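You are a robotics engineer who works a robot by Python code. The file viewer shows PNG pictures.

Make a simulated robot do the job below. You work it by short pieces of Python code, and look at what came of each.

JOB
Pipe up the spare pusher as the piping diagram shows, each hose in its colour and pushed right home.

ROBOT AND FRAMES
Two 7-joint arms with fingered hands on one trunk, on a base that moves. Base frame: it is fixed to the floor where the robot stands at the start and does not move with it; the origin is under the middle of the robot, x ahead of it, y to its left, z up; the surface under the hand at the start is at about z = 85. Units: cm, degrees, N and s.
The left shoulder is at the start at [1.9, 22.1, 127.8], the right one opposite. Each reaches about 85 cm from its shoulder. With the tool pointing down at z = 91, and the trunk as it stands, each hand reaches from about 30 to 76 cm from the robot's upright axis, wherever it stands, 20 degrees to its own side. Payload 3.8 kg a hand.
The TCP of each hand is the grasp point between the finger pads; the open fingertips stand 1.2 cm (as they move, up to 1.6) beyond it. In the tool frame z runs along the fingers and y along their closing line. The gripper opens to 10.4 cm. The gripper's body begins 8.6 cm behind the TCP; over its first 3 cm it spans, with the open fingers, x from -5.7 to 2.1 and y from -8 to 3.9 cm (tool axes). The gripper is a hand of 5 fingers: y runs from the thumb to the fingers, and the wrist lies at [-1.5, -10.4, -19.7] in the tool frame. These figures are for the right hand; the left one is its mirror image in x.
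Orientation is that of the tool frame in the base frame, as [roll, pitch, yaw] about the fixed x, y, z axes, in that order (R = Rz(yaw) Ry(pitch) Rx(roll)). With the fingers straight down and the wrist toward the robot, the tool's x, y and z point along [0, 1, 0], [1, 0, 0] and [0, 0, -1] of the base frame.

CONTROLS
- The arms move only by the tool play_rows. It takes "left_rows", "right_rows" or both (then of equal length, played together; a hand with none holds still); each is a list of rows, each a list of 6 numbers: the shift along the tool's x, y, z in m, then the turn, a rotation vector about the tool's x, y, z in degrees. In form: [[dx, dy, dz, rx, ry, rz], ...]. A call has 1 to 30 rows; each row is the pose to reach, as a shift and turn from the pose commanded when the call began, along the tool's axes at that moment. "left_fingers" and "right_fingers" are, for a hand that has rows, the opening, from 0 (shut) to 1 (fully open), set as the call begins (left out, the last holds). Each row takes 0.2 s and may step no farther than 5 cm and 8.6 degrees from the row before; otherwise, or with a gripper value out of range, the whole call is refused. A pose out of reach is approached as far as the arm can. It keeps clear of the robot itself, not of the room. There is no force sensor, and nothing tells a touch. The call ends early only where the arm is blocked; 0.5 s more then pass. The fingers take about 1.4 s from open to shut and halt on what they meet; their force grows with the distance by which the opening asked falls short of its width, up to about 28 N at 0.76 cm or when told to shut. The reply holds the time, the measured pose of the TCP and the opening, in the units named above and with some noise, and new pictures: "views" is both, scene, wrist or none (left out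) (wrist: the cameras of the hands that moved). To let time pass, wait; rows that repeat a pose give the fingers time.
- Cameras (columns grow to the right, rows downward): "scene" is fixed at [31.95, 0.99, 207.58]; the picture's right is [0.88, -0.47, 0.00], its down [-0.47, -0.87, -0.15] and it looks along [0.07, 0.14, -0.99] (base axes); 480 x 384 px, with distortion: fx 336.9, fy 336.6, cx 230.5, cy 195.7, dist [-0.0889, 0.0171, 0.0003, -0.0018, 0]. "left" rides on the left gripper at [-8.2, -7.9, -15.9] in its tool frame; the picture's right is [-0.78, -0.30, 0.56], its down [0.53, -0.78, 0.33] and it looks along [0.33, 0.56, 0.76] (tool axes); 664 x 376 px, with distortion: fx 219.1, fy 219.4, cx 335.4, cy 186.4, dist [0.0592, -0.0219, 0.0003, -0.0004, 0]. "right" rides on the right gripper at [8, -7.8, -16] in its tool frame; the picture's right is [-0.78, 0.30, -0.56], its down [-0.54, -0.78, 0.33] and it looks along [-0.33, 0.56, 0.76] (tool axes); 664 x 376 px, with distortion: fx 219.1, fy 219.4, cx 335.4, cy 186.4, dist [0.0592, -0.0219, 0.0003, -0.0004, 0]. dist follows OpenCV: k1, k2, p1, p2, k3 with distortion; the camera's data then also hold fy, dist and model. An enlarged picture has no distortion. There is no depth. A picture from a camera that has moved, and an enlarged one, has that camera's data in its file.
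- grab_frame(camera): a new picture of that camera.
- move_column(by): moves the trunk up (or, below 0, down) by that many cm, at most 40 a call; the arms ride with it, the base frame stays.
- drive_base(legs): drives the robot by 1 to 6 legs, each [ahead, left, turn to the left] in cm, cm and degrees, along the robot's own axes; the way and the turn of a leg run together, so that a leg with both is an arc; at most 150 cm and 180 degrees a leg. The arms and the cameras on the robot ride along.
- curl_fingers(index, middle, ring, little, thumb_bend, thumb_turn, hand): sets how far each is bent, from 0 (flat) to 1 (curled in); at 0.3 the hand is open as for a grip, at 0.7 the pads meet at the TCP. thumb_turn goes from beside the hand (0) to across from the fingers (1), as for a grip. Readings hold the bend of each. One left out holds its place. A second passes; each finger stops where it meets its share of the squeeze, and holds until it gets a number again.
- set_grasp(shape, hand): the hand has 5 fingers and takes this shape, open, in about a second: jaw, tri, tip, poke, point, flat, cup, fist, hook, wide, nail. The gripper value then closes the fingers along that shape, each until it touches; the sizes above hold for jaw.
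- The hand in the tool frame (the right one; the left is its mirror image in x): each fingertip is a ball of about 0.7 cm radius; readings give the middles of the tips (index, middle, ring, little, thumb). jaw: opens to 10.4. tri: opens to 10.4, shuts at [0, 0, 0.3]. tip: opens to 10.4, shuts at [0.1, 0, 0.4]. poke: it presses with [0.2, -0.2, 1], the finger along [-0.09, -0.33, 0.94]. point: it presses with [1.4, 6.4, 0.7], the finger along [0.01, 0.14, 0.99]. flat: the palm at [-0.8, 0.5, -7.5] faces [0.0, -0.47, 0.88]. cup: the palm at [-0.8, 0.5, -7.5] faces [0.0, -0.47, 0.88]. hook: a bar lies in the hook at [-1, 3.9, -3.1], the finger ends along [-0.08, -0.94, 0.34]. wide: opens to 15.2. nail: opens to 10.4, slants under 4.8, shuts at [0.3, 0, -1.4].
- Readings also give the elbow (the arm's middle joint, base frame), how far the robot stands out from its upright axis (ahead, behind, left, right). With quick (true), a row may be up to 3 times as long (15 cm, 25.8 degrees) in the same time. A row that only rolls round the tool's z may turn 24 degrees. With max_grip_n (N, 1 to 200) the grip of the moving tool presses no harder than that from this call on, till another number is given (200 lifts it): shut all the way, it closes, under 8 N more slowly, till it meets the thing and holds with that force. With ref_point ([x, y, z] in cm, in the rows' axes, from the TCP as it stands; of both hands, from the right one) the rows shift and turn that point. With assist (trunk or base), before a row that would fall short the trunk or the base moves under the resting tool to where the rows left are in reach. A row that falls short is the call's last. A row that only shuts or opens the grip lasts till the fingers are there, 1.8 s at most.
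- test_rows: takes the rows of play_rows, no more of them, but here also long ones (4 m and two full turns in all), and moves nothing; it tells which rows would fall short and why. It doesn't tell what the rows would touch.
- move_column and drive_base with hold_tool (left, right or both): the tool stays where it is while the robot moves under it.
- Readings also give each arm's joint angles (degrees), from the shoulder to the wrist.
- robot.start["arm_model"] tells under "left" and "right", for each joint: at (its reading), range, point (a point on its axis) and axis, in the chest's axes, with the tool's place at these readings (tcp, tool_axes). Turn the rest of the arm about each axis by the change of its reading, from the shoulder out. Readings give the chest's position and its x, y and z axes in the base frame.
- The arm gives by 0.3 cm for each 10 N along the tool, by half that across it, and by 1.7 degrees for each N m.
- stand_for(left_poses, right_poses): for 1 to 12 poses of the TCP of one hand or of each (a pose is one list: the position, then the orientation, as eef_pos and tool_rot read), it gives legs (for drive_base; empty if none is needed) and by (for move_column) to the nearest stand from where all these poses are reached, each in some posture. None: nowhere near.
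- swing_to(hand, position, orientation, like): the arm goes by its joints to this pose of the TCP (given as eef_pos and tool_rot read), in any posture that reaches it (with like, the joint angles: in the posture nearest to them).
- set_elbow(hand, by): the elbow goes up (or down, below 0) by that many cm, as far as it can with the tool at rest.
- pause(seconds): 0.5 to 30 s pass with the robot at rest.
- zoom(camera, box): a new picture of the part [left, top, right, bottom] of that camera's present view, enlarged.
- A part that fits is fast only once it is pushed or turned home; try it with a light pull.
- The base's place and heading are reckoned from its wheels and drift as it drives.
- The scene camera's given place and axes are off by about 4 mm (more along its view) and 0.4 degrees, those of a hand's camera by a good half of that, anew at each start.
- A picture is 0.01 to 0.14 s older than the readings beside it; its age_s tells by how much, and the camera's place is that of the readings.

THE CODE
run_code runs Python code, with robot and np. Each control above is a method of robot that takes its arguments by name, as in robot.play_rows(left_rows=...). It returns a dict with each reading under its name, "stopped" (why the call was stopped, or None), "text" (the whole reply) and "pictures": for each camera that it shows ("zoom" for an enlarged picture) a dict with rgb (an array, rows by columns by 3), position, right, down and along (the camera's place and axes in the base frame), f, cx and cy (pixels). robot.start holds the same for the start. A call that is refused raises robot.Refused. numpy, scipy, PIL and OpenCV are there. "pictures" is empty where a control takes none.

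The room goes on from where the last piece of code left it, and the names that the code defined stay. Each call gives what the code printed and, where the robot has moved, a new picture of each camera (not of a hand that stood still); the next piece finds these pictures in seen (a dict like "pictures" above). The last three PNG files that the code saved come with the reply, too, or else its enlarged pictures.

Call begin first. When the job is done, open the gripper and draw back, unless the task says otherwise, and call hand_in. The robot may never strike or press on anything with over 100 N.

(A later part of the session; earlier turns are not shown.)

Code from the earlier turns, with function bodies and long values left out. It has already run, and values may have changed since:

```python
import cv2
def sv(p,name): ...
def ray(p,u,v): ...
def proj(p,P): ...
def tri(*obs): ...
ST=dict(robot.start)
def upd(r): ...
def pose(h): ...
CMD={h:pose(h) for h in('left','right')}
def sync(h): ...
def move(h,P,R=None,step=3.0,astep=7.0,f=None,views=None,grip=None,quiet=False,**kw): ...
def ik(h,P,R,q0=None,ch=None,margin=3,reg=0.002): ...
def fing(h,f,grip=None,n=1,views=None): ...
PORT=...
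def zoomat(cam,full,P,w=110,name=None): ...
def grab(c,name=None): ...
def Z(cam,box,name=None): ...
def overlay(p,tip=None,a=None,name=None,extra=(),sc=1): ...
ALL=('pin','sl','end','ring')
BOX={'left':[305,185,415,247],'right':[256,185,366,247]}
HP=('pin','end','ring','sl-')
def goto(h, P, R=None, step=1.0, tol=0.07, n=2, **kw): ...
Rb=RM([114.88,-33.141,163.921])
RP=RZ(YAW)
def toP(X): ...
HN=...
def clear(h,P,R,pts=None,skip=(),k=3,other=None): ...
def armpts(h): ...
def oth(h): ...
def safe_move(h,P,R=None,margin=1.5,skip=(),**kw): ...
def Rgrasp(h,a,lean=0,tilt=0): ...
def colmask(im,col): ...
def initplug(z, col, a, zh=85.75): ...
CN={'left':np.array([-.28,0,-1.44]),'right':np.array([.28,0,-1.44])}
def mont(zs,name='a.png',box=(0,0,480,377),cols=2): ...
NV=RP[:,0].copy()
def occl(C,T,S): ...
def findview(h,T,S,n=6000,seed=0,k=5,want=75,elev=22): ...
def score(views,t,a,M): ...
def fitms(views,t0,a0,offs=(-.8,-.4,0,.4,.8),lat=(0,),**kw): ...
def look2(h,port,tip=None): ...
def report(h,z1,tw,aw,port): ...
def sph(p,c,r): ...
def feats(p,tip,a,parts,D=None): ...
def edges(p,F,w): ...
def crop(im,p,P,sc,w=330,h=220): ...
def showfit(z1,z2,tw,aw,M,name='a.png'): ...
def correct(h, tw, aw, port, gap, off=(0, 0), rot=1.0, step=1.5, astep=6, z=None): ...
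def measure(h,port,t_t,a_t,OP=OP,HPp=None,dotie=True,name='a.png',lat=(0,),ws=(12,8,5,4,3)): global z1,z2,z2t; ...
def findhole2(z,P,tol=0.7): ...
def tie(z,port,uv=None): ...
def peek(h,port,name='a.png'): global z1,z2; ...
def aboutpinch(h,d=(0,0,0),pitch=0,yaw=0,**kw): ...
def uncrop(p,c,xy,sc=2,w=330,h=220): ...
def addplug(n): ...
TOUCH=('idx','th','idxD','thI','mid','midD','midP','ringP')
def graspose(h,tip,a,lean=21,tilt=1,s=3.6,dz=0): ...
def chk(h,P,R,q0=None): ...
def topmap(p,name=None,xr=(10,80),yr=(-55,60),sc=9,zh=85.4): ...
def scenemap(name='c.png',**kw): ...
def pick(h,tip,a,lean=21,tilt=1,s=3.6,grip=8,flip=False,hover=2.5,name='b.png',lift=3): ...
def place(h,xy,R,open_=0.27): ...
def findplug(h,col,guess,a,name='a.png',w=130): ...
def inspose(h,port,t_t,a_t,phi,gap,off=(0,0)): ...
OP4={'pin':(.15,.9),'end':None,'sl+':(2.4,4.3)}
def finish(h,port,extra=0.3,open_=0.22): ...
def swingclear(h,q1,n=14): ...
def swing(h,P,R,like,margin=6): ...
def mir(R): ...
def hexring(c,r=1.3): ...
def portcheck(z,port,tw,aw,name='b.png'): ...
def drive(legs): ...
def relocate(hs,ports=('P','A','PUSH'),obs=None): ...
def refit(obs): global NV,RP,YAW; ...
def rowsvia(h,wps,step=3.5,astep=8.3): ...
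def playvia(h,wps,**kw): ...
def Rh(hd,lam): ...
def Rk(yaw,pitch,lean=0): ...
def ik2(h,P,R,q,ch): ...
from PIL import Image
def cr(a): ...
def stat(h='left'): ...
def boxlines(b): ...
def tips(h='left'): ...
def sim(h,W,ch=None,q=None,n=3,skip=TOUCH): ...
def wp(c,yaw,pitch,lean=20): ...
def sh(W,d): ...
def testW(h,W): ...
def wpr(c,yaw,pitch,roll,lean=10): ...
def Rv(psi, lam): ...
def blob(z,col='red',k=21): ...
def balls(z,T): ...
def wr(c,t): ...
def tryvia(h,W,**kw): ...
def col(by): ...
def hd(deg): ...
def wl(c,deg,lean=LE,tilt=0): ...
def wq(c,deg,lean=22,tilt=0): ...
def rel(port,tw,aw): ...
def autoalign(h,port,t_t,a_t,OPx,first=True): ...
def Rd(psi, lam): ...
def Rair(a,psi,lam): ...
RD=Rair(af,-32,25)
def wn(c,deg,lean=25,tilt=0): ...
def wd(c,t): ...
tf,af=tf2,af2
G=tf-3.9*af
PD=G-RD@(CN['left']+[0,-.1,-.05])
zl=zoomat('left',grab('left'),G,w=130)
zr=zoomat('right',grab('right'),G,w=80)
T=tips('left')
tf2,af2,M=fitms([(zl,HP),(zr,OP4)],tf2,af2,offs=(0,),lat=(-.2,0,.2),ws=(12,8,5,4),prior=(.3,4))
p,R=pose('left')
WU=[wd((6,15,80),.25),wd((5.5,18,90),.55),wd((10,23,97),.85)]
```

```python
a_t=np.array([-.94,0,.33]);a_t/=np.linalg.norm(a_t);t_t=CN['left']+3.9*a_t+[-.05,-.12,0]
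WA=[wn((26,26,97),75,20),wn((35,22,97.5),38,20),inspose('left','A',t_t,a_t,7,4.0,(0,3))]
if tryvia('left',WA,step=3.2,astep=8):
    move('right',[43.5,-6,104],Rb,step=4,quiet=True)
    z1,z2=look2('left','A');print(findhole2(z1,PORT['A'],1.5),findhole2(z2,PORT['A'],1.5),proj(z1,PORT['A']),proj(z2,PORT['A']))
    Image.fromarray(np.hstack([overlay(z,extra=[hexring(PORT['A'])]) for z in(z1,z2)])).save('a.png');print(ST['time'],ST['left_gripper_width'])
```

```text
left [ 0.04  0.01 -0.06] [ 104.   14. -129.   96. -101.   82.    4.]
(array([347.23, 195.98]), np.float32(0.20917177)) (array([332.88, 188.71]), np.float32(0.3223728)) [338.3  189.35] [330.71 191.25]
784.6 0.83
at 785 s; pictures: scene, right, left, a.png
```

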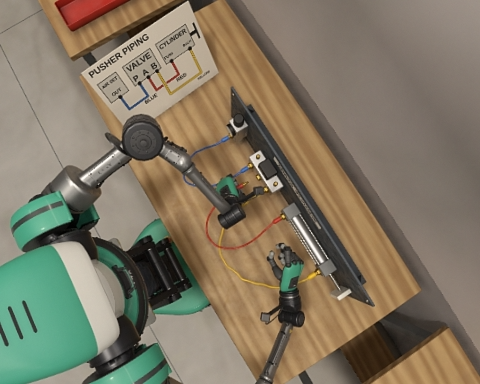

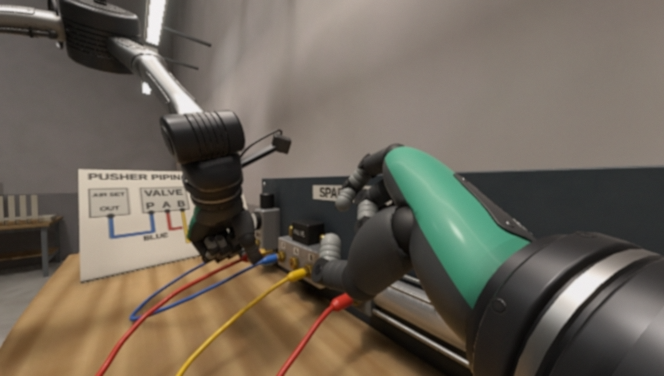

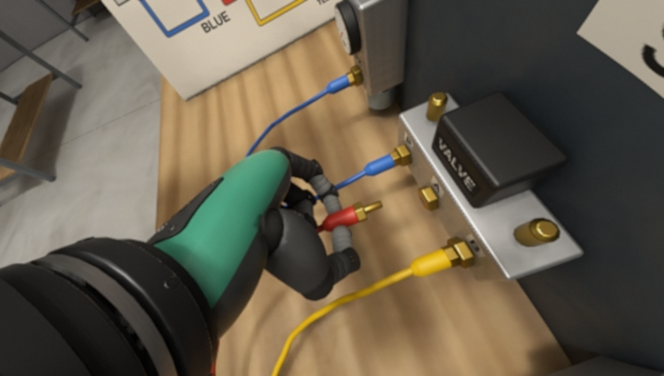

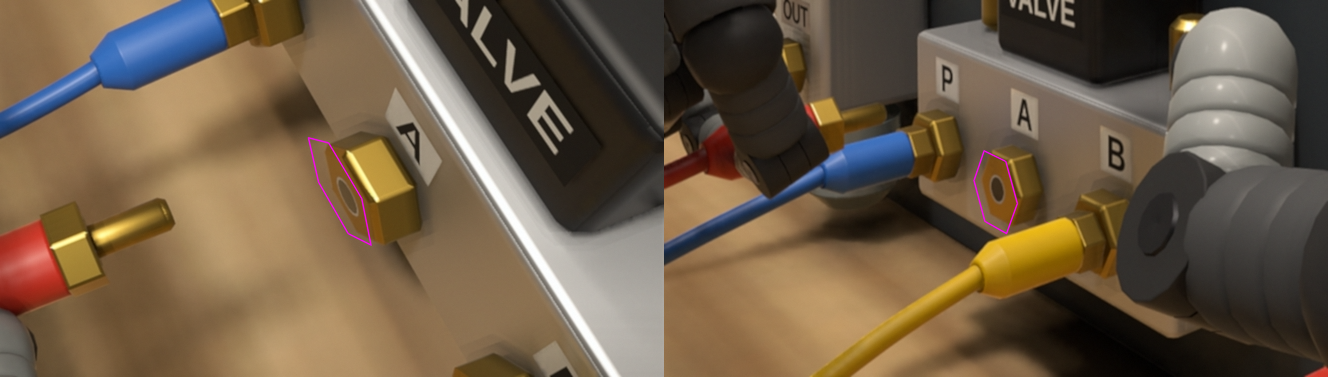

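```python
X,e=tri((z1,347.2,196),(z2,332.9,188.7));o,d=ray(z1,347.2,196);X=o+d*((X-o)@d);dA=X-PORT['A'];print(dA,e)
for n in PORT: PORT[n]=PORT[n]+dA
P,R=inspose('left','A',t_t,a_t,7,2.4,(0,.25));move('left',P+[-.6,0,0],R,step=1.0,quiet=True)
tw,aw,t_t,a_t=measure('left','A',t_t,a_t,OP=OP4,lat=(-.6,-.3,0,.3,.6),ws=(20,12,8,5,4,3));print(ST['time'])
sv(Z('left',[280,130,470,310]),'b.png')
```

```text
[ 0.06 -0.24  0.16] [0.05 0.05]
tie A [-2.67  1.13] 0.32364976
fit tip [48.46 16.1  93.04] a [1.   0.02 0.04] score 58 of 72
rel port (u,v,z) [-2.7  -0.09  0.45] yaw -2.3 pitch 2.1 | in tool tip [-4.25 -0.39 -0.46] a [-0.95 -0.05  0.3 ] lean 17.3 pinch off [-0.06 -0.19 -0.23] s 4.10
[-0.6, 1.0, -1.37] [-0.49, -1.32, -1.64] 0.83
785.5
at 786 s; pictures: scene, left, a.png, b.png
```

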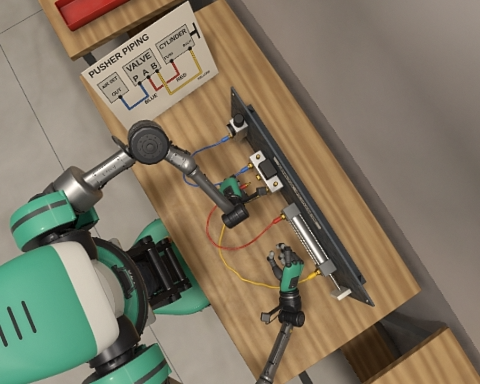

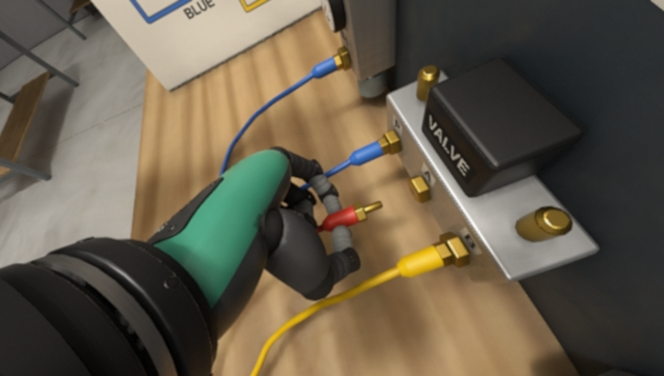

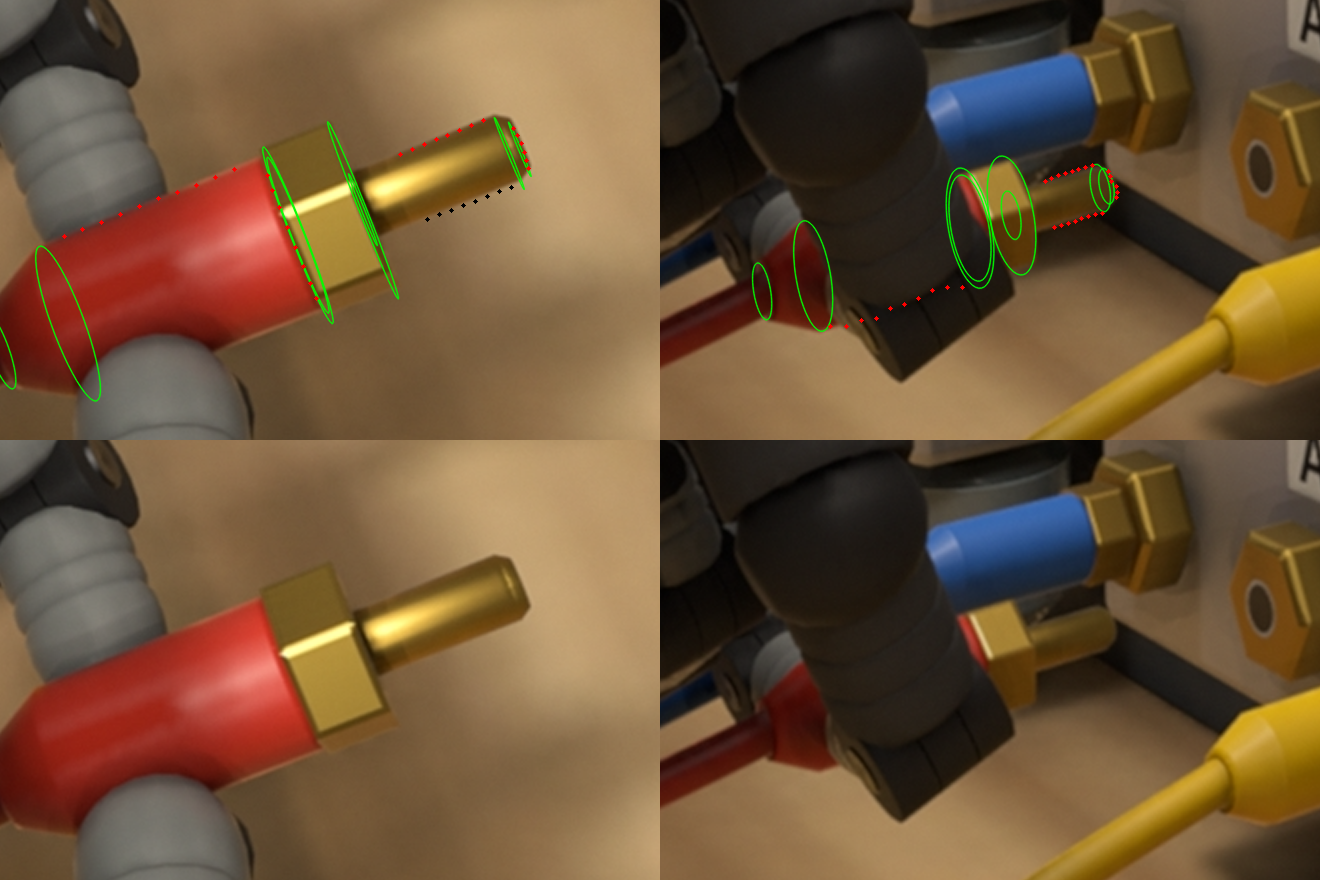

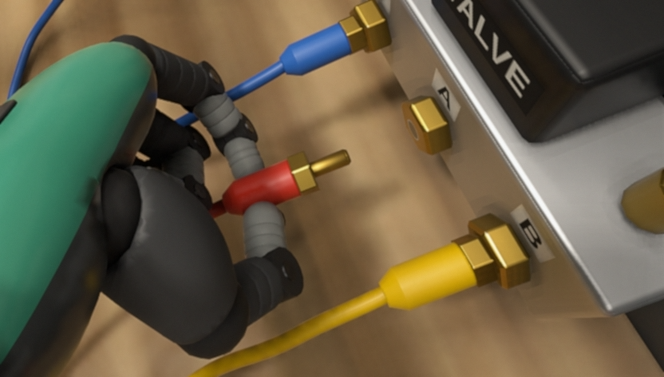

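```python
def nbclear(P,R):
    # finger links as tapered capsules against the two neighbour plugs
    L={'idx':[(-.45,1.0,-1.37,.7),(-.6,2.9,-1.45,.8),(-1.0,5.0,-2.9,1.1),(-1.1,3,-7.5,1.3)],'th':[(-.45,-1.3,-1.6,.7),(-.35,-3.4,-1.8,.85),(0,-3.8,-5,1.35)],'mid':[(.9,.6,-3.9,.85),(.9,3.3,-3.3,1.1)]}
    out={}
    for n,c in L.items():
        c=np.array(c);S=np.concatenate([c[i]+(c[i+1]-c[i])*np.linspace(0,1,12)[:,None] for i in range(len(c)-1)]);U=(S[:,:3]@R.T+P-PORT['A'])@RP
        u=np.linspace(-7,0,36);r=np.interp(-u,[0,.63,.64,2.9,3.6,7],[.9,.9,.75,.75,.35,.33]);best=9
        for v in(5,-5):
            C=np.c_[u,np.full_like(u,v),np.zeros_like(u)];dd=np.linalg.norm(U[:,None,1:]-C[None,:,1:],axis=2)-r[None];du=U[:,None,0]-C[None,:,0]
            best=min(best,(np.hypot(np.maximum(dd,0),du)-S[:,3:4]).min())
        out[n]=round(float(best),2)
    return out
for phi in(7,2,-3,-6,-9,-12):
    print(phi,[nbclear(*inspose('left','A',t_t,a_t,phi,g)) for g in(-.6,-1.5,-2.0)])
P,R=inspose('left','A',t_t,a_t,-6,-1.5);q,e,pts=ik('left',P,R);print(q.round(),e,clear('left',P,R,pts,k=3,skip=TOUCH,other=oth('left')))
```

```text
7 [{'idx': -0.97, 'th': 0.41, 'mid': 0.22}, {'idx': -1.06, 'th': 0.3, 'mid': 0.22}, {'idx': -1.0, 'th': 0.3, 'mid': 0.21}]
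2 [{'idx': -0.64, 'th': 0.33, 'mid': 0.45}, {'idx': -0.89, 'th': 0.19, 'mid': 0.44}, {'idx': -0.9, 'th': 0.19, 'mid': 0.4}]
-3 [{'idx': -0.31, 'th': 0.26, 'mid': 0.71}, {'idx': -0.52, 'th': 0.05, 'mid': 0.7}, {'idx': -0.53, 'th': 0.05, 'mid': 0.63}]
-6 [{'idx': -0.14, 'th': 0.22, 'mid': 0.88}, {'idx': -0.3, 'th': -0.05, 'mid': 0.87}, {'idx': -0.31, 'th': -0.05, 'mid': 0.77}]
-9 [{'idx': 0.05, 'th': 0.16, 'mid': 1.05}, {'idx': -0.09, 'th': -0.16, 'mid': 1.05}, {'idx': -0.1, 'th': -0.17, 'mid': 0.93}]
-12 [{'idx': 0.23, 'th': 0.1, 'mid': 1.23}, {'idx': 0.11, 'th': -0.26, 'mid': 1.23}, {'idx': 0.1, 'th': -0.29, 'mid': 1.09}]
[  93.    1. -130.   67. -101.   91.   -9.] 0.0007461614474854109 [(0.2, 'idxP', 'plugP'), (0.6, 'thM', 'plugB'), (1.5, 'idxP', 'fP')]
at 786 s; pictures: none, as the robot has not moved
```

```python
P,R=inspose('left','A',t_t,a_t,-10,2.4,(0,.1));print(clear('left',P+2*NV,R,k=2,skip=HN[:15],other=oth('left')))
move('left',P,R,step=1.0,astep=6,quiet=True)
tw,aw,t_t,a_t=measure('left','A',t_t,a_t,OP=OP4,lat=(-.3,0,.3),ws=(16,10,6,4,3))
P,R=correct('left',tw,aw,'A',0.55,(0,-.03));move('left',P,R,step=1.0,astep=5,quiet=True)
tw,aw,t_t,a_t=measure('left','A',t_t,a_t,OP=OP4,lat=(-.2,0,.2),ws=(12,8,5,4,3));portcheck(z1,'A',tw,aw,'c.png');print(ST['time'])
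sv(Z('left',[280,130,470,310]),'b.png')
```

```text
[(3.9, 'palm', 'plugB'), (4.0, 'wrist', 'other idxD')]
tie A [-2.96  1.64] 0.31831726
fit tip [48.74 16.02 92.67] a [ 1.    0.08 -0.01] score 58 of 72
rel port (u,v,z) [-2.42 -0.19  0.09] yaw 0.9 pitch -0.4 | in tool tip [-4.33 -0.5  -0.74] a [-0.95 -0.04  0.31] lean 17.8 pinch off [-0.16 -0.35 -0.54] s 4.09
[-0.6, 1.0, -1.37] [-0.49, -1.32, -1.64] 0.82
tie A [-3.12  1.18] 0.32199925
fit tip [50.57 16.54 92.6 ] a [1.   0.02 0.03] score 49 of 72
rel port (u,v,z) [-0.56  0.22  0.01] yaw -2.0 pitch 1.9 | in tool tip [-4.32 -0.46 -0.63] a [-0.96 -0.06  0.27] lean 15.6 pinch off [-0.07 -0.21 -0.3 ] s 4.13
[-0.6, 1.0, -1.37] [-0.49, -1.32, -1.64] 0.82
787.5
at 788 s; pictures: scene, left, a.png, c.png, b.png
```

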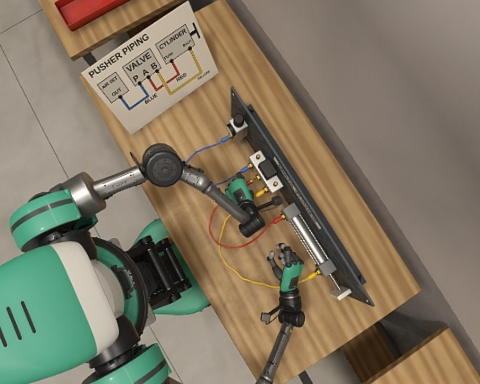

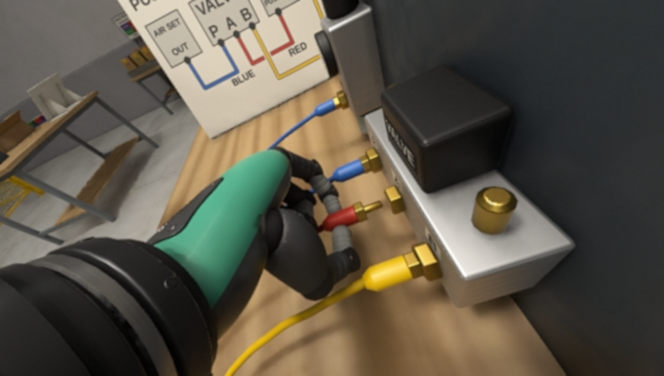

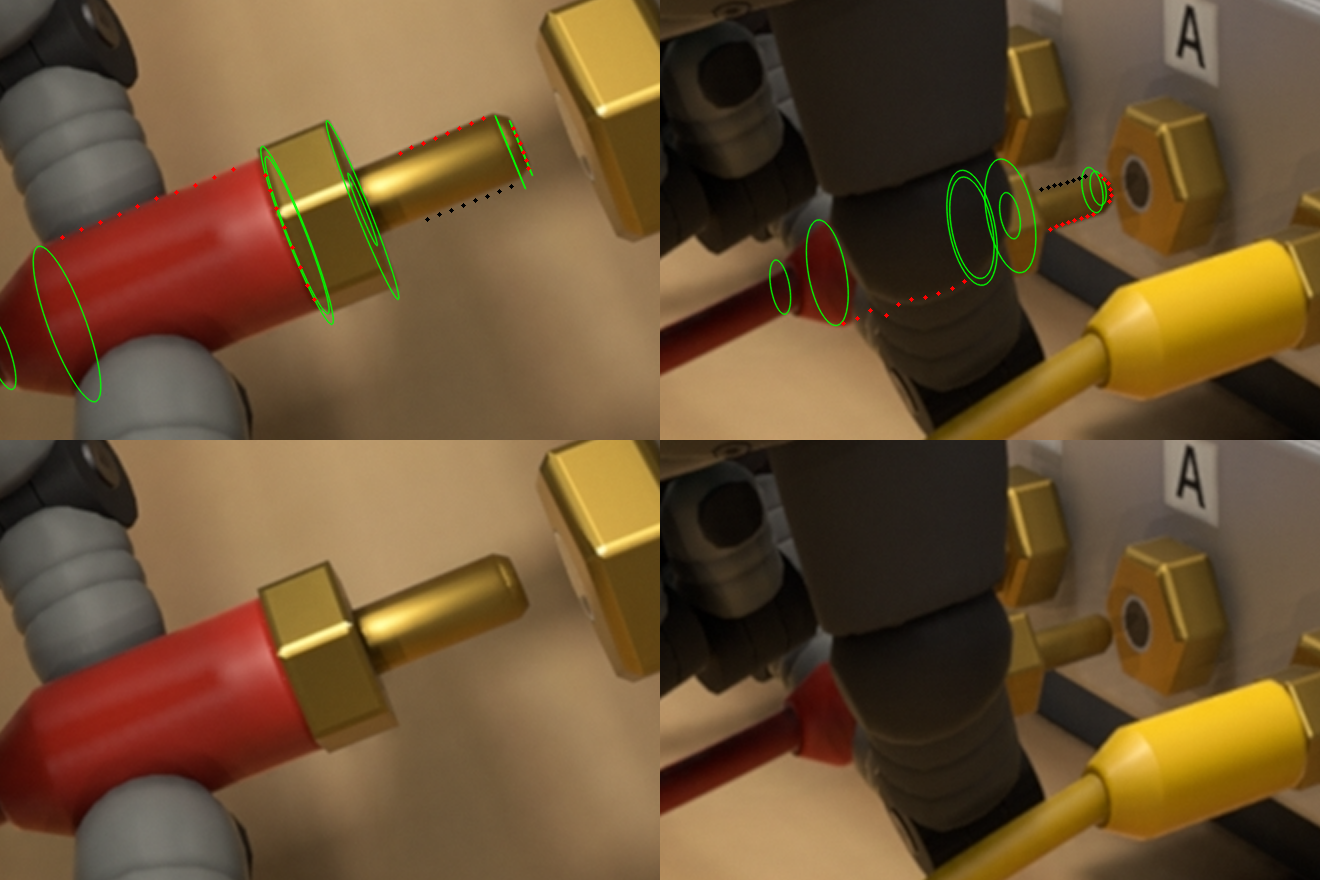

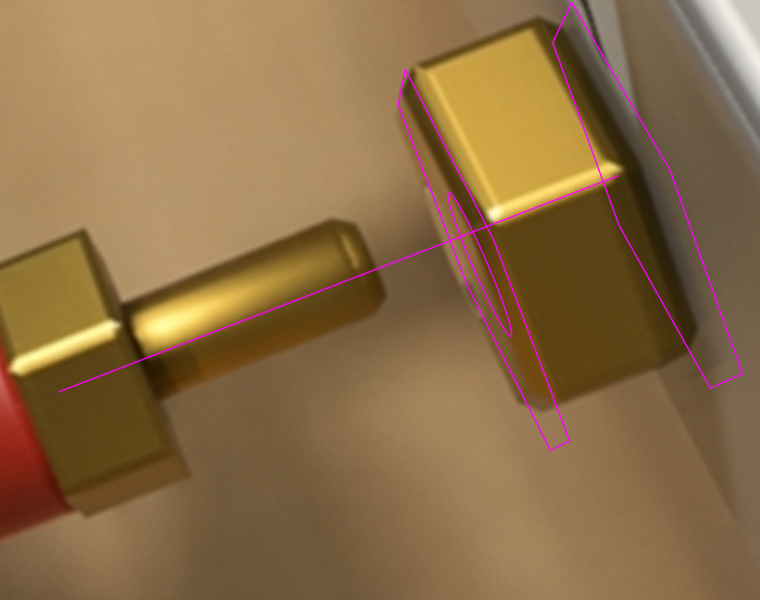

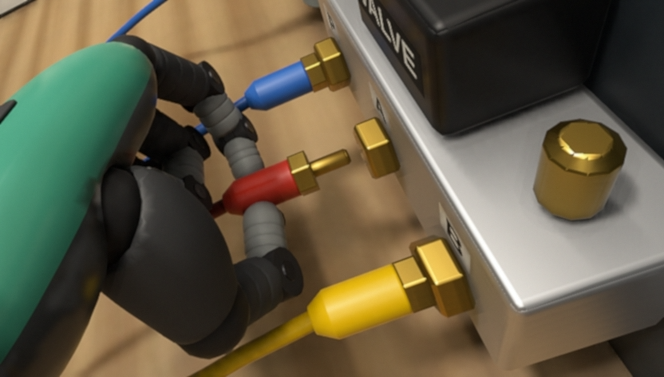

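```python
aboutpinch('left',(0.25,-0.22,0.0),step=.35)
z1,z2=look2('left','A',tw);c=PORT['A']-.5*NV
Image.fromarray(np.hstack([crop(overlay(z1,sc=3),z1,c,3,380,300),crop(overlay(z2,sc=6),z2,c,6,380,300)])).save('a.png');print(ST['time'])
```

```text
left at [46.87 16.47 90.75] err [-0.06 -0.15 -0.15] rot err [-0.02  0.01  0.04] w 0.82 J [  90.    2. -126.   70. -107.   97.   -7.]
788.1
at 788 s; pictures: scene, a.png
```

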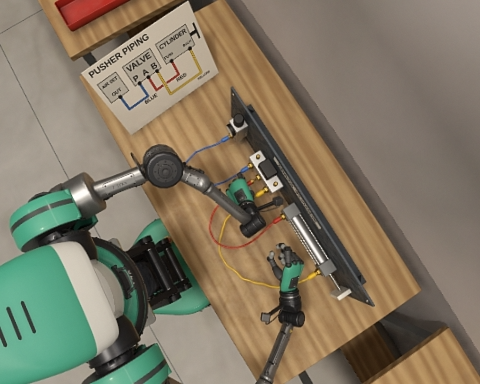

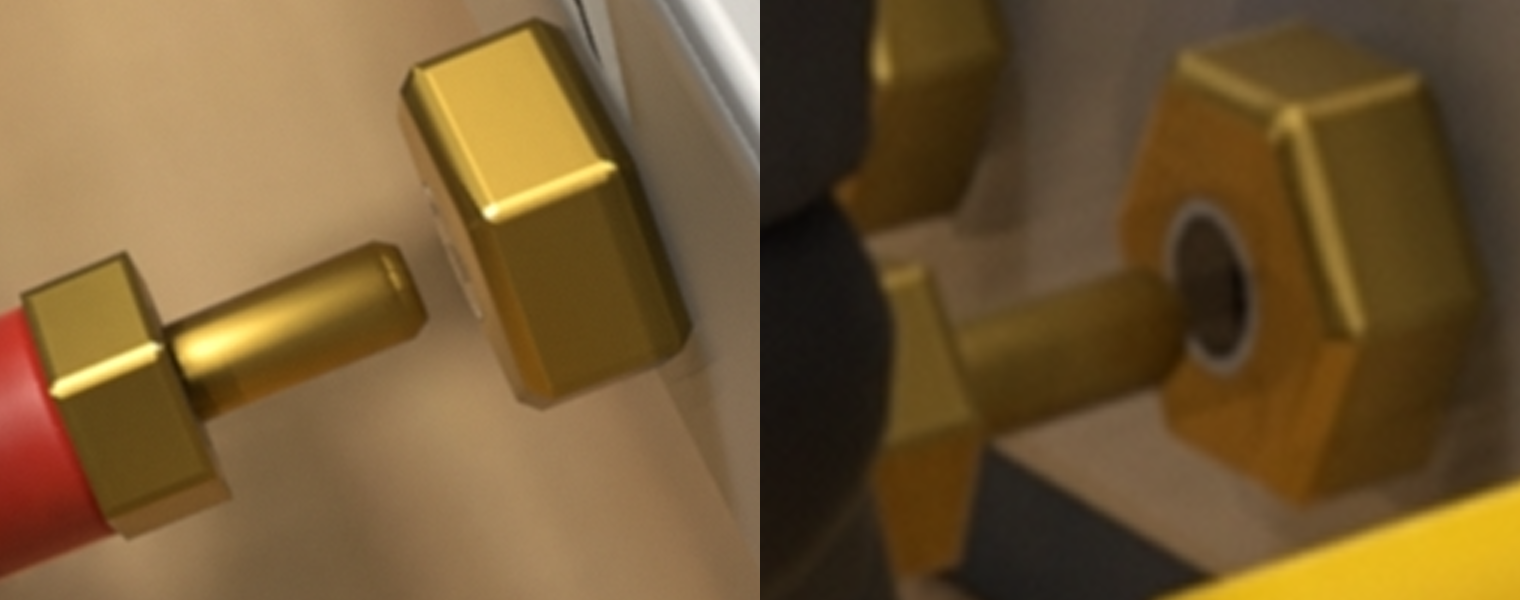

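```python
aboutpinch('left',(0.1,0.09,0.08),step=.3,quiet=True)
aboutpinch('left',(0.85,0,0),step=.3)
peek('left','A');sv(Z('left',[280,130,470,310]),'b.png');print(ST['time'])
```

```text
left at [47.71 16.62 90.87] err [-0.17 -0.14 -0.11] rot err [-0.12  0.01 -0.09] w 0.83 J [  90.    2. -126.   68. -107.   97.   -9.]
pinch rel port [-3.53  0.41 -0.28] meas-cmd [-0.11  0.06 -0.11] [-0.6, 1.0, -1.37] [-0.41, -1.32, -1.63] 0.83
789.5
at 790 s; pictures: scene, left, a.png, b.png
```

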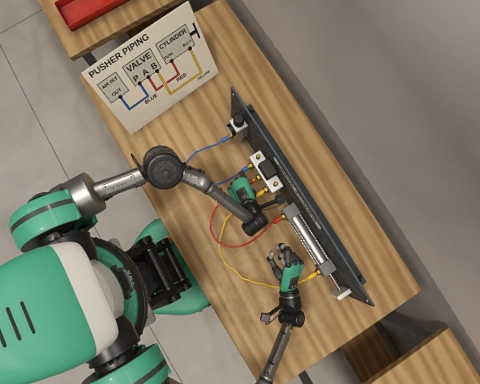

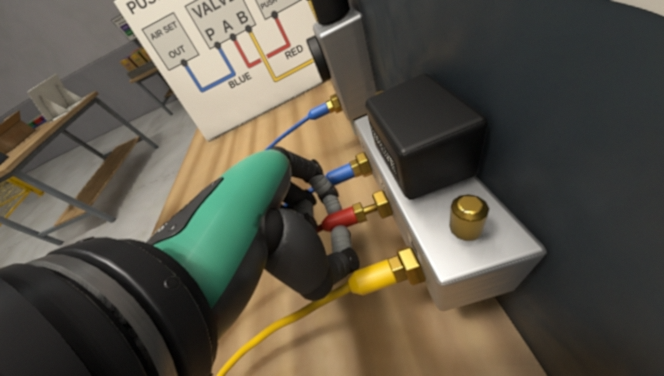

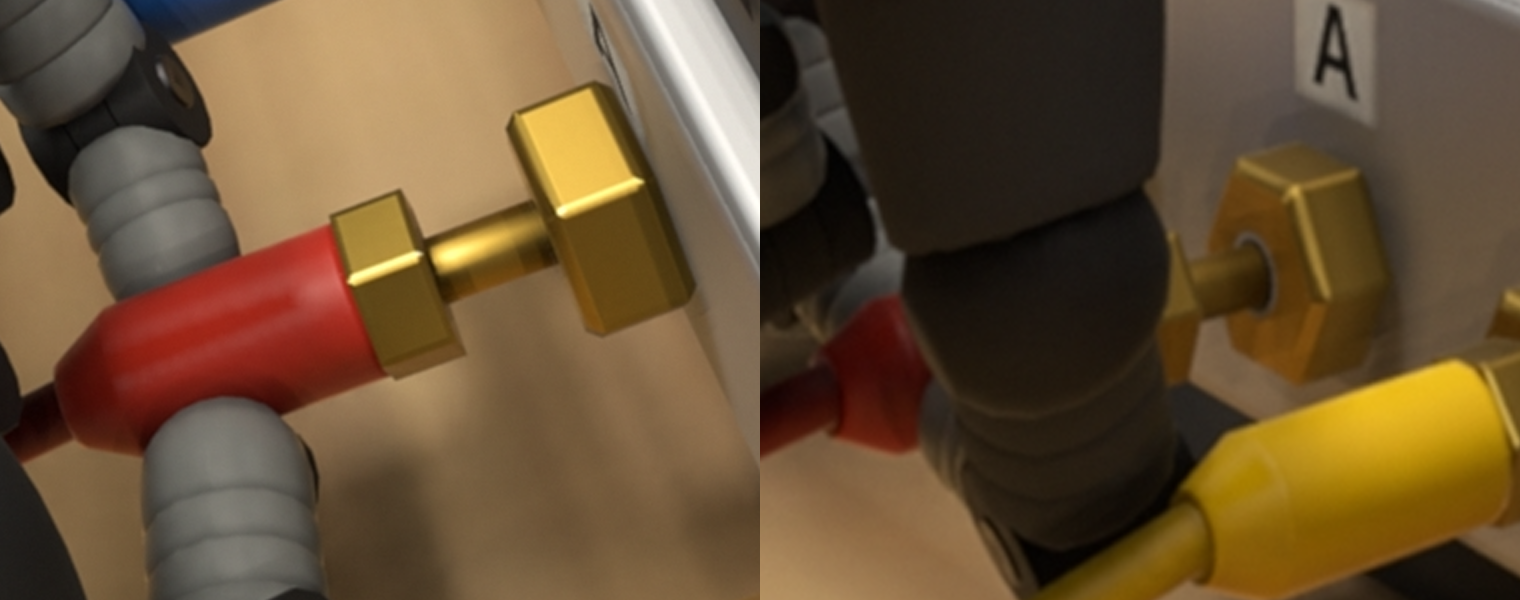

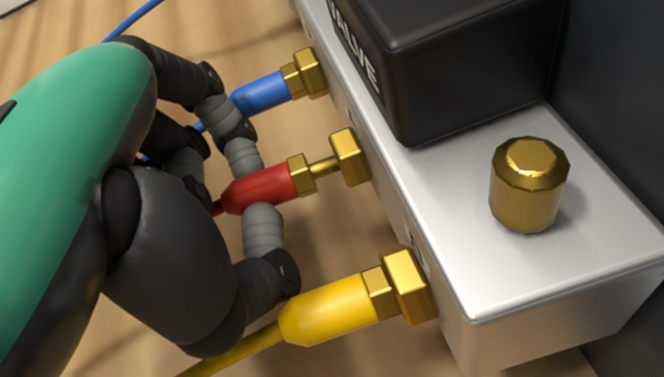

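```python
fing('left',0,grip=200)
aboutpinch('left',(0.4,0.03,.1),step=.4)
aboutpinch('left',(0.9,0,.03),step=.3)
peek('left','A');sv(Z('left',[280,130,470,310]),'b.png');print(ST['time'])
```

```text
left w 0.73 bend [0.75, 1.0, 1.0, 1.0, 0.5, 1.0] tips [[-0.35, 0.95, -1.38], [0.88, -0.23, -5.78], [2.52, -0.51, -6.59], [3.75, -0.59, -7.13], [-0.33, -1.31, -1.62]]
left at [48.13 16.68 91.02] err [-0.15 -0.14 -0.06] rot err [-0.02 -0.09 -0.16] w 0.72 J [  90.    1. -126.   66. -107.   97.  -10.]
left at [48.51 16.76 91.11] err [-0.66 -0.11  0.  ] rot err [-0.12 -0.09 -0.19] w 0.73 J [  88.    2. -124.   64. -109.   97.  -12.]
pinch rel port [-2.77  0.43 -0.13] meas-cmd [-0.65  0.05 -0.09] [-0.38, 1.04, -1.41] [-0.18, -1.28, -1.61] 0.73
792.4
at 792 s; pictures: scene, left, a.png, b.png
```

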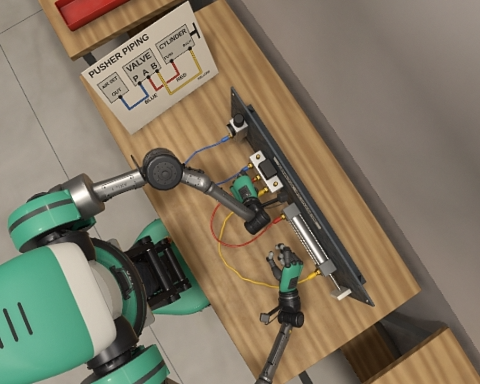

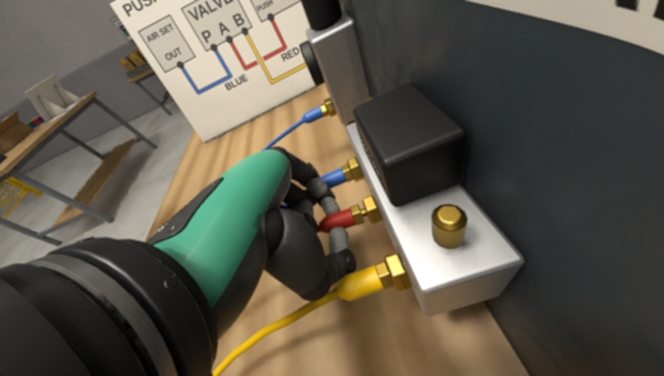

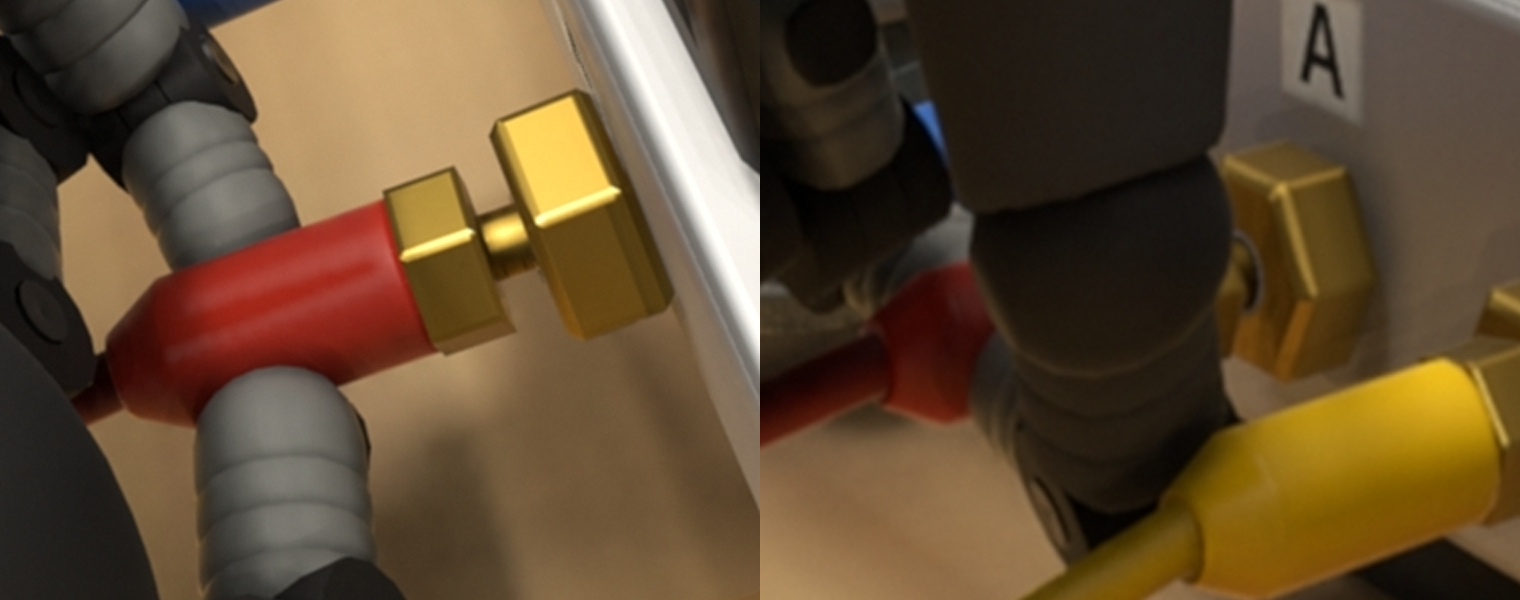

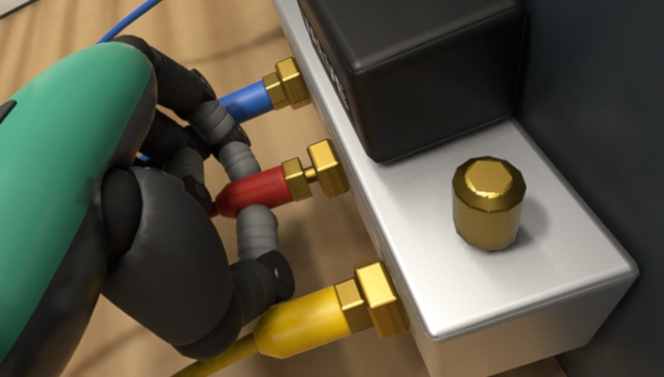

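```python
aboutpinch('left',(0.72,0,.05),step=.25)
peek('left','A');sv(Z('left',[280,130,470,310]),'b.png');print(ST['time'])
```

```text
left at [49.04 16.82 91.01] err [-0.85 -0.09 -0.15] rot err [-0.21 -0.19 -0.02] w 0.72 J [  87.    1. -124.   62. -109.   97.  -13.]
pinch rel port [-2.22  0.42 -0.09] meas-cmd [-0.82  0.04 -0.09] [-0.4, 1.01, -1.41] [-0.08, -1.3, -1.59] 0.72
793.3
at 793 s; pictures: scene, left, a.png, b.png
```

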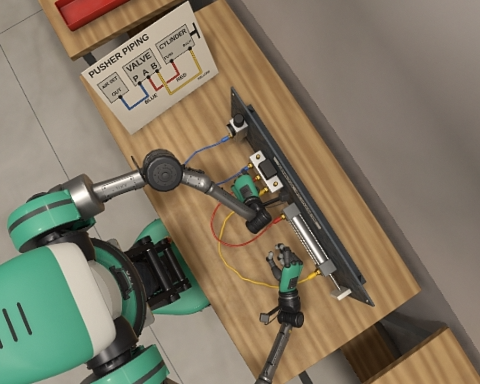

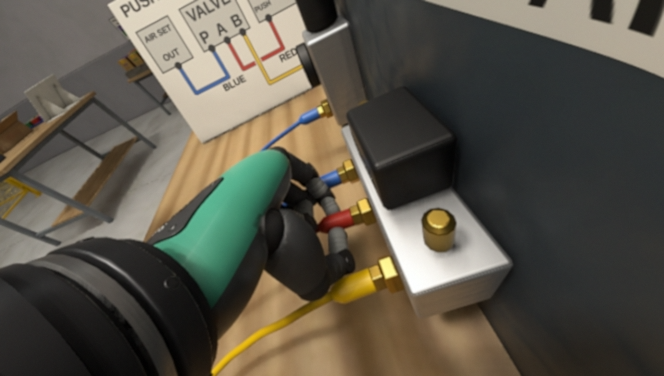

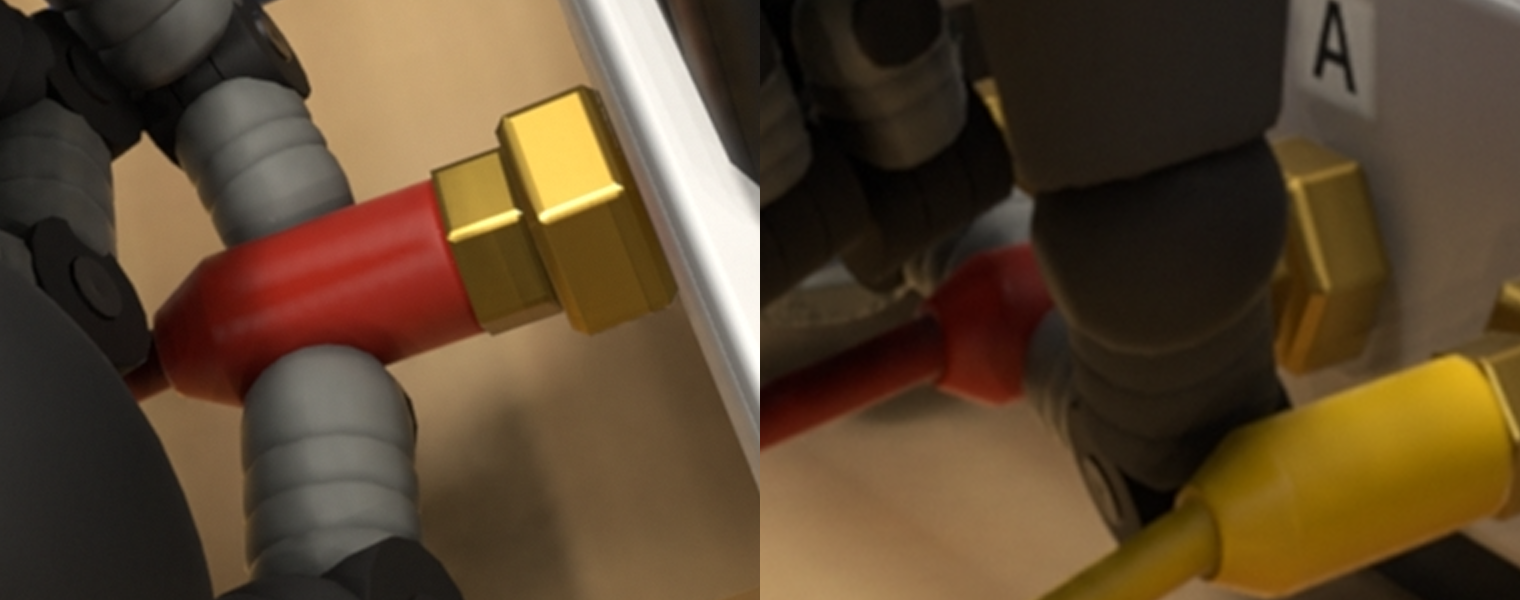

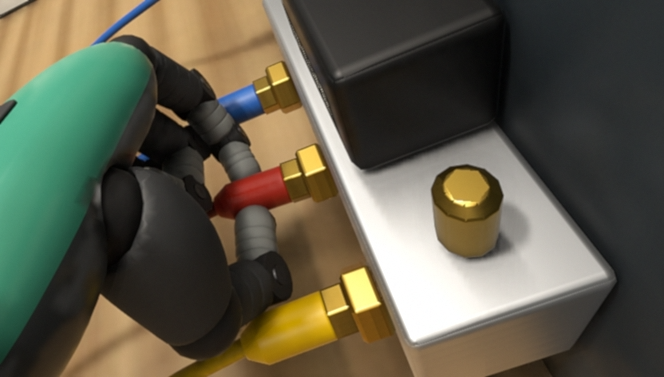

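```python
h='left';port='A'
aboutpinch(h,(.25,0,0),step=.15)
e=((CMD[h][0]-pose(h)[0])@RP);peek(h,port,'c.png')
aboutpinch(h,(-e[0],0,-.5*e[2]),step=.5,quiet=True)
aboutpinch(h,(-0.55,0,0),step=.25)
peek(h,port,'b.png')
aboutpinch(h,(0.3,0,0),step=.3,quiet=True)
```

```text
left at [49.19 16.75 91.04] err [-0.95 -0.18 -0.12] rot err [-0.21 -0.19 -0.02] w 0.68 J [  87.    1. -124.   62. -109.   97.  -13.]
pinch rel port [-2.07  0.27 -0.07] meas-cmd [-0.92 -0.12 -0.08] [-0.32, 1.0, -1.36] [0.07, -1.25, -1.61] 0.68
left at [48.88 16.72 90.9 ] err [ 0.25 -0.12 -0.2 ] rot err [-0.21 -0.19 -0.12] w 0.65 J [  88.    2. -124.   64. -109.   97.  -12.]
pinch rel port [-2.37  0.31 -0.19] meas-cmd [ 0.29 -0.07 -0.14] [-0.41, 0.95, -1.31] [-0.21, -1.33, -1.61] 0.65
at 796 s; pictures: scene, right, c.png, b.png
```

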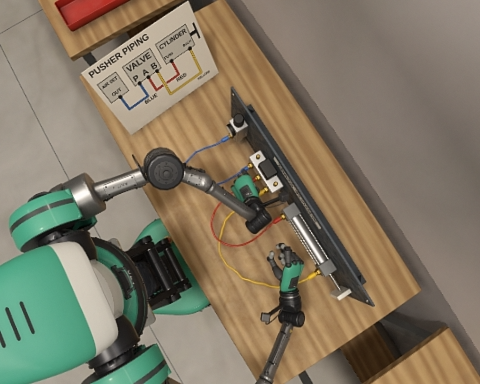

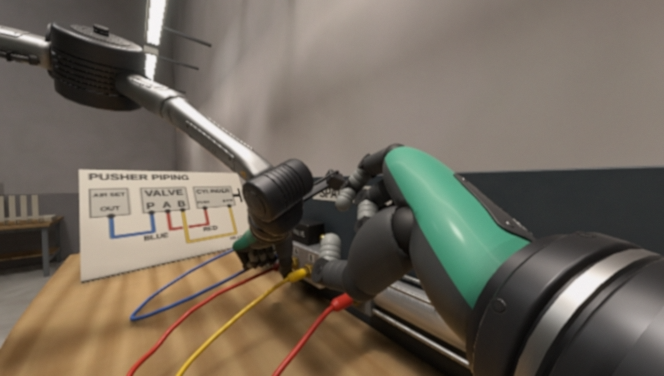

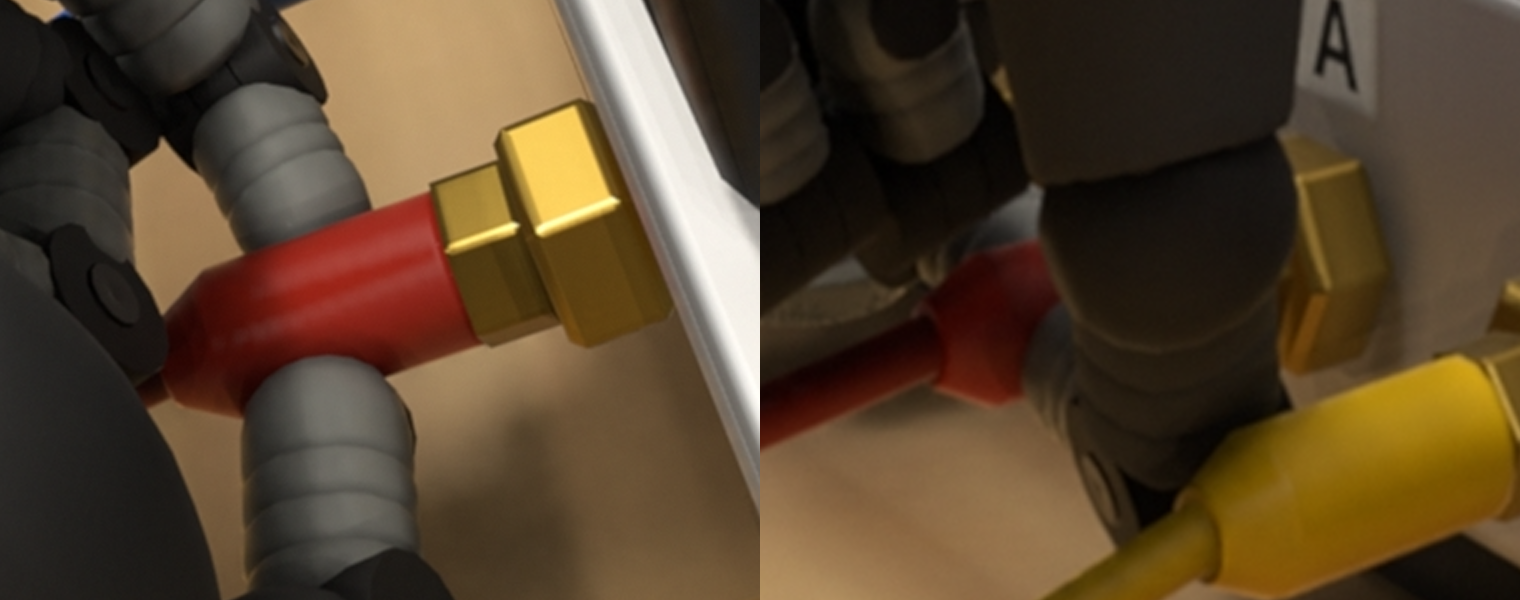

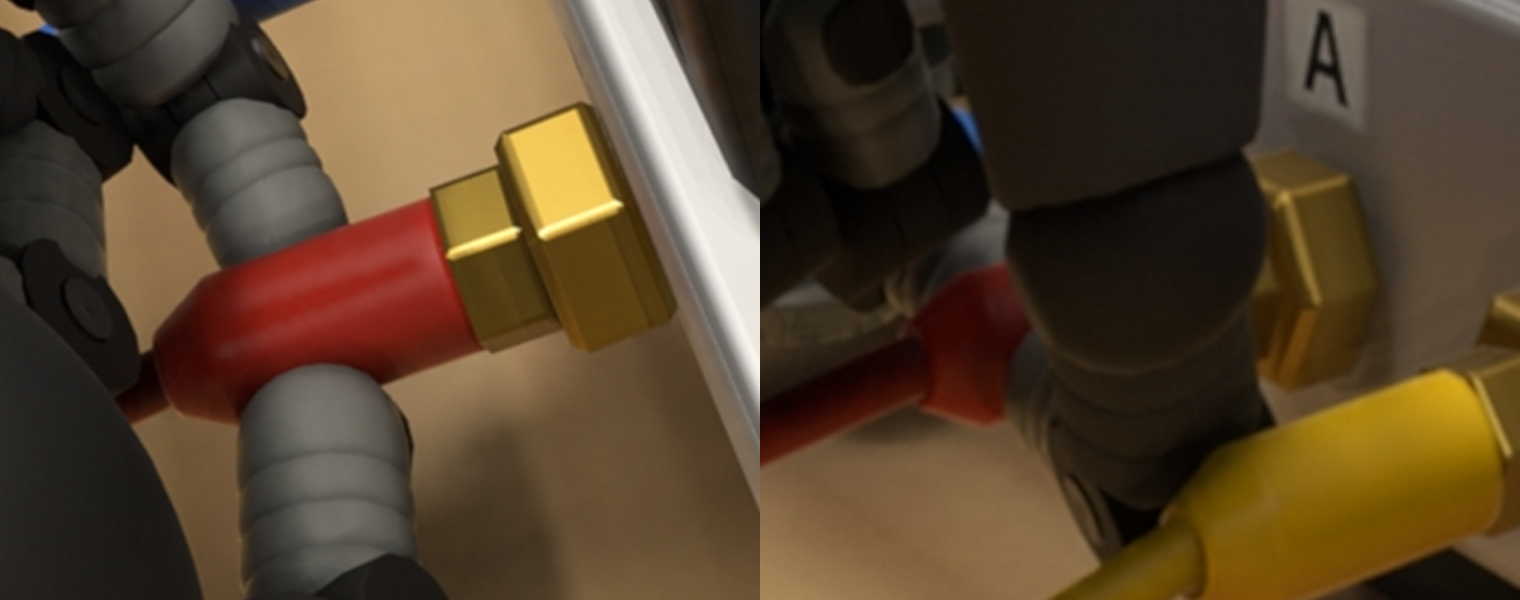

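```python
fing('left',0.145,grip=200)
aboutpinch('left',(-2.2,0,0.1),step=.5)
z0=Z('left',[280,130,470,310])
aboutpinch('left',(-.5,-.5,3),step=.8)
aboutpinch('left',(-3,0,4),step=2)
addplug('A')
mont([z0,Z('left',[300,130,490,310])],'a.png',box=(0,0,664,377))
```

```text
left w 1.69 bend [0.73, 1.0, 1.0, 1.0, 0.5, 1.0] tips [[-0.37, 1.33, -1.33], [0.88, -0.24, -5.92], [2.52, -0.51, -6.59], [3.75, -0.59, -7.13], [-0.14, -1.58, -1.56]]
left at [46.77 16.79 91.02] err [ 0.03  0.07 -0.18] rot err [-0.12 -0.09  0.01] w 1.54 J [  89.    4. -124.   71. -109.   99.   -7.]
left at [46.28 16.13 93.97] err [ 0.01 -0.07 -0.23] rot err [-0.12 -0.09  0.01] w 1.53 J [  92.    5. -122.   75. -107.  102.   -7.]
left at [43.15 16.04 97.91] err [-0.12  0.02 -0.29] rot err [-0.02 -0.19 -0.16] w 1.53 J [  97.    9. -120.   87. -104.  106.   -2.]
at 802 s; pictures: scene, left, a.png
```

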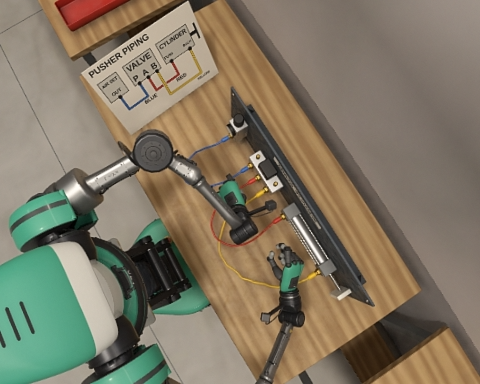

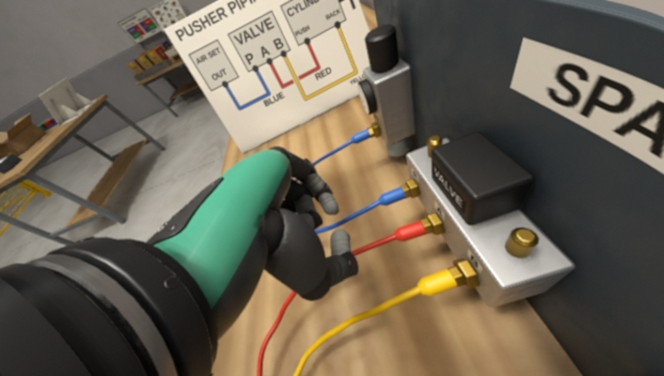

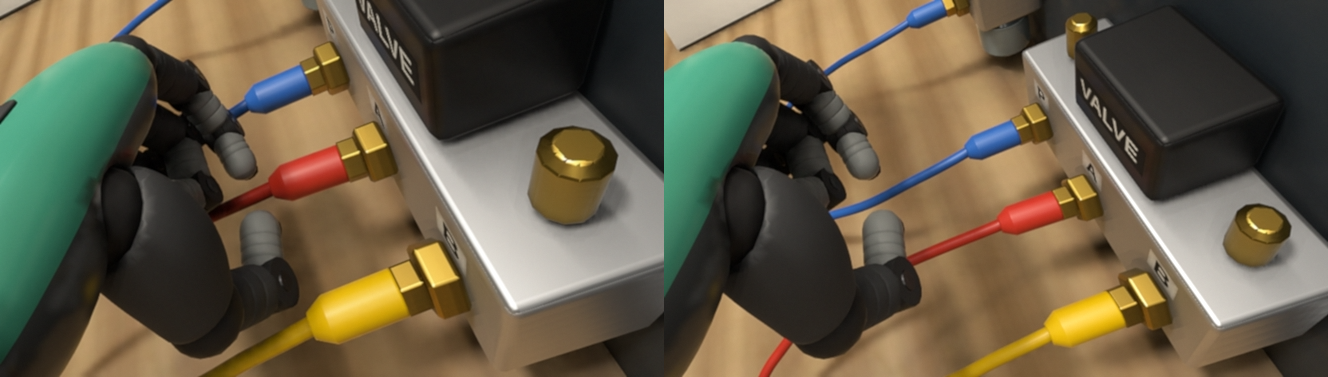

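```python
safe_move('right',[38,-16,108],Rb,margin=3)
def camto(h,port,dv,z,du=-.05):
    R=CMD[h][1];off=R@np.array([-8.2,-7.9,-15.9] if h=='left' else [8,-7.8,-16]);C=PORT[port]+RP@[du,dv,0];C[2]=z
    return safe_move(h,C-off,R,margin=1.5,quiet=True)
def joint(h,port,f=None):
    f=f or grab(h);z=zoomat(h,f,PORT[port]-.3*NV,w=110);print(port,'cam u %.2f'%((np.array(z['position'])-PORT[port])@NV))
    im=crop(overlay(z,sc=3),z,PORT[port]-.3*NV,3,240,200).copy();cv2.putText(im,port,(8,28),0,.9,(255,255,255),2);return im
J={}
if camto('left','A',-12,113.5):
    f=grab('left')
    for n in('B','A','P'): J[n]=joint('left',n,f)
if camto('left','OUT',-13,115): J['OUT']=joint('left','OUT')
Image.fromarray(np.vstack([np.hstack([J['OUT'],J['P']]),np.hstack([J['A'],J['B']])])).save('a.png')
```

```text
right at [ 38.   -15.85 108.05] err [0.   0.15 0.05] rot err [ 0.11  0.13 -0.16] w 2.36 J [ 58.  76. -87.  94.  23.  60.  81.]
B cam u -0.57
A cam u -0.56
P cam u -0.55
OUT cam u -0.24
at 806 s; pictures: scene, right, left, a.png
```

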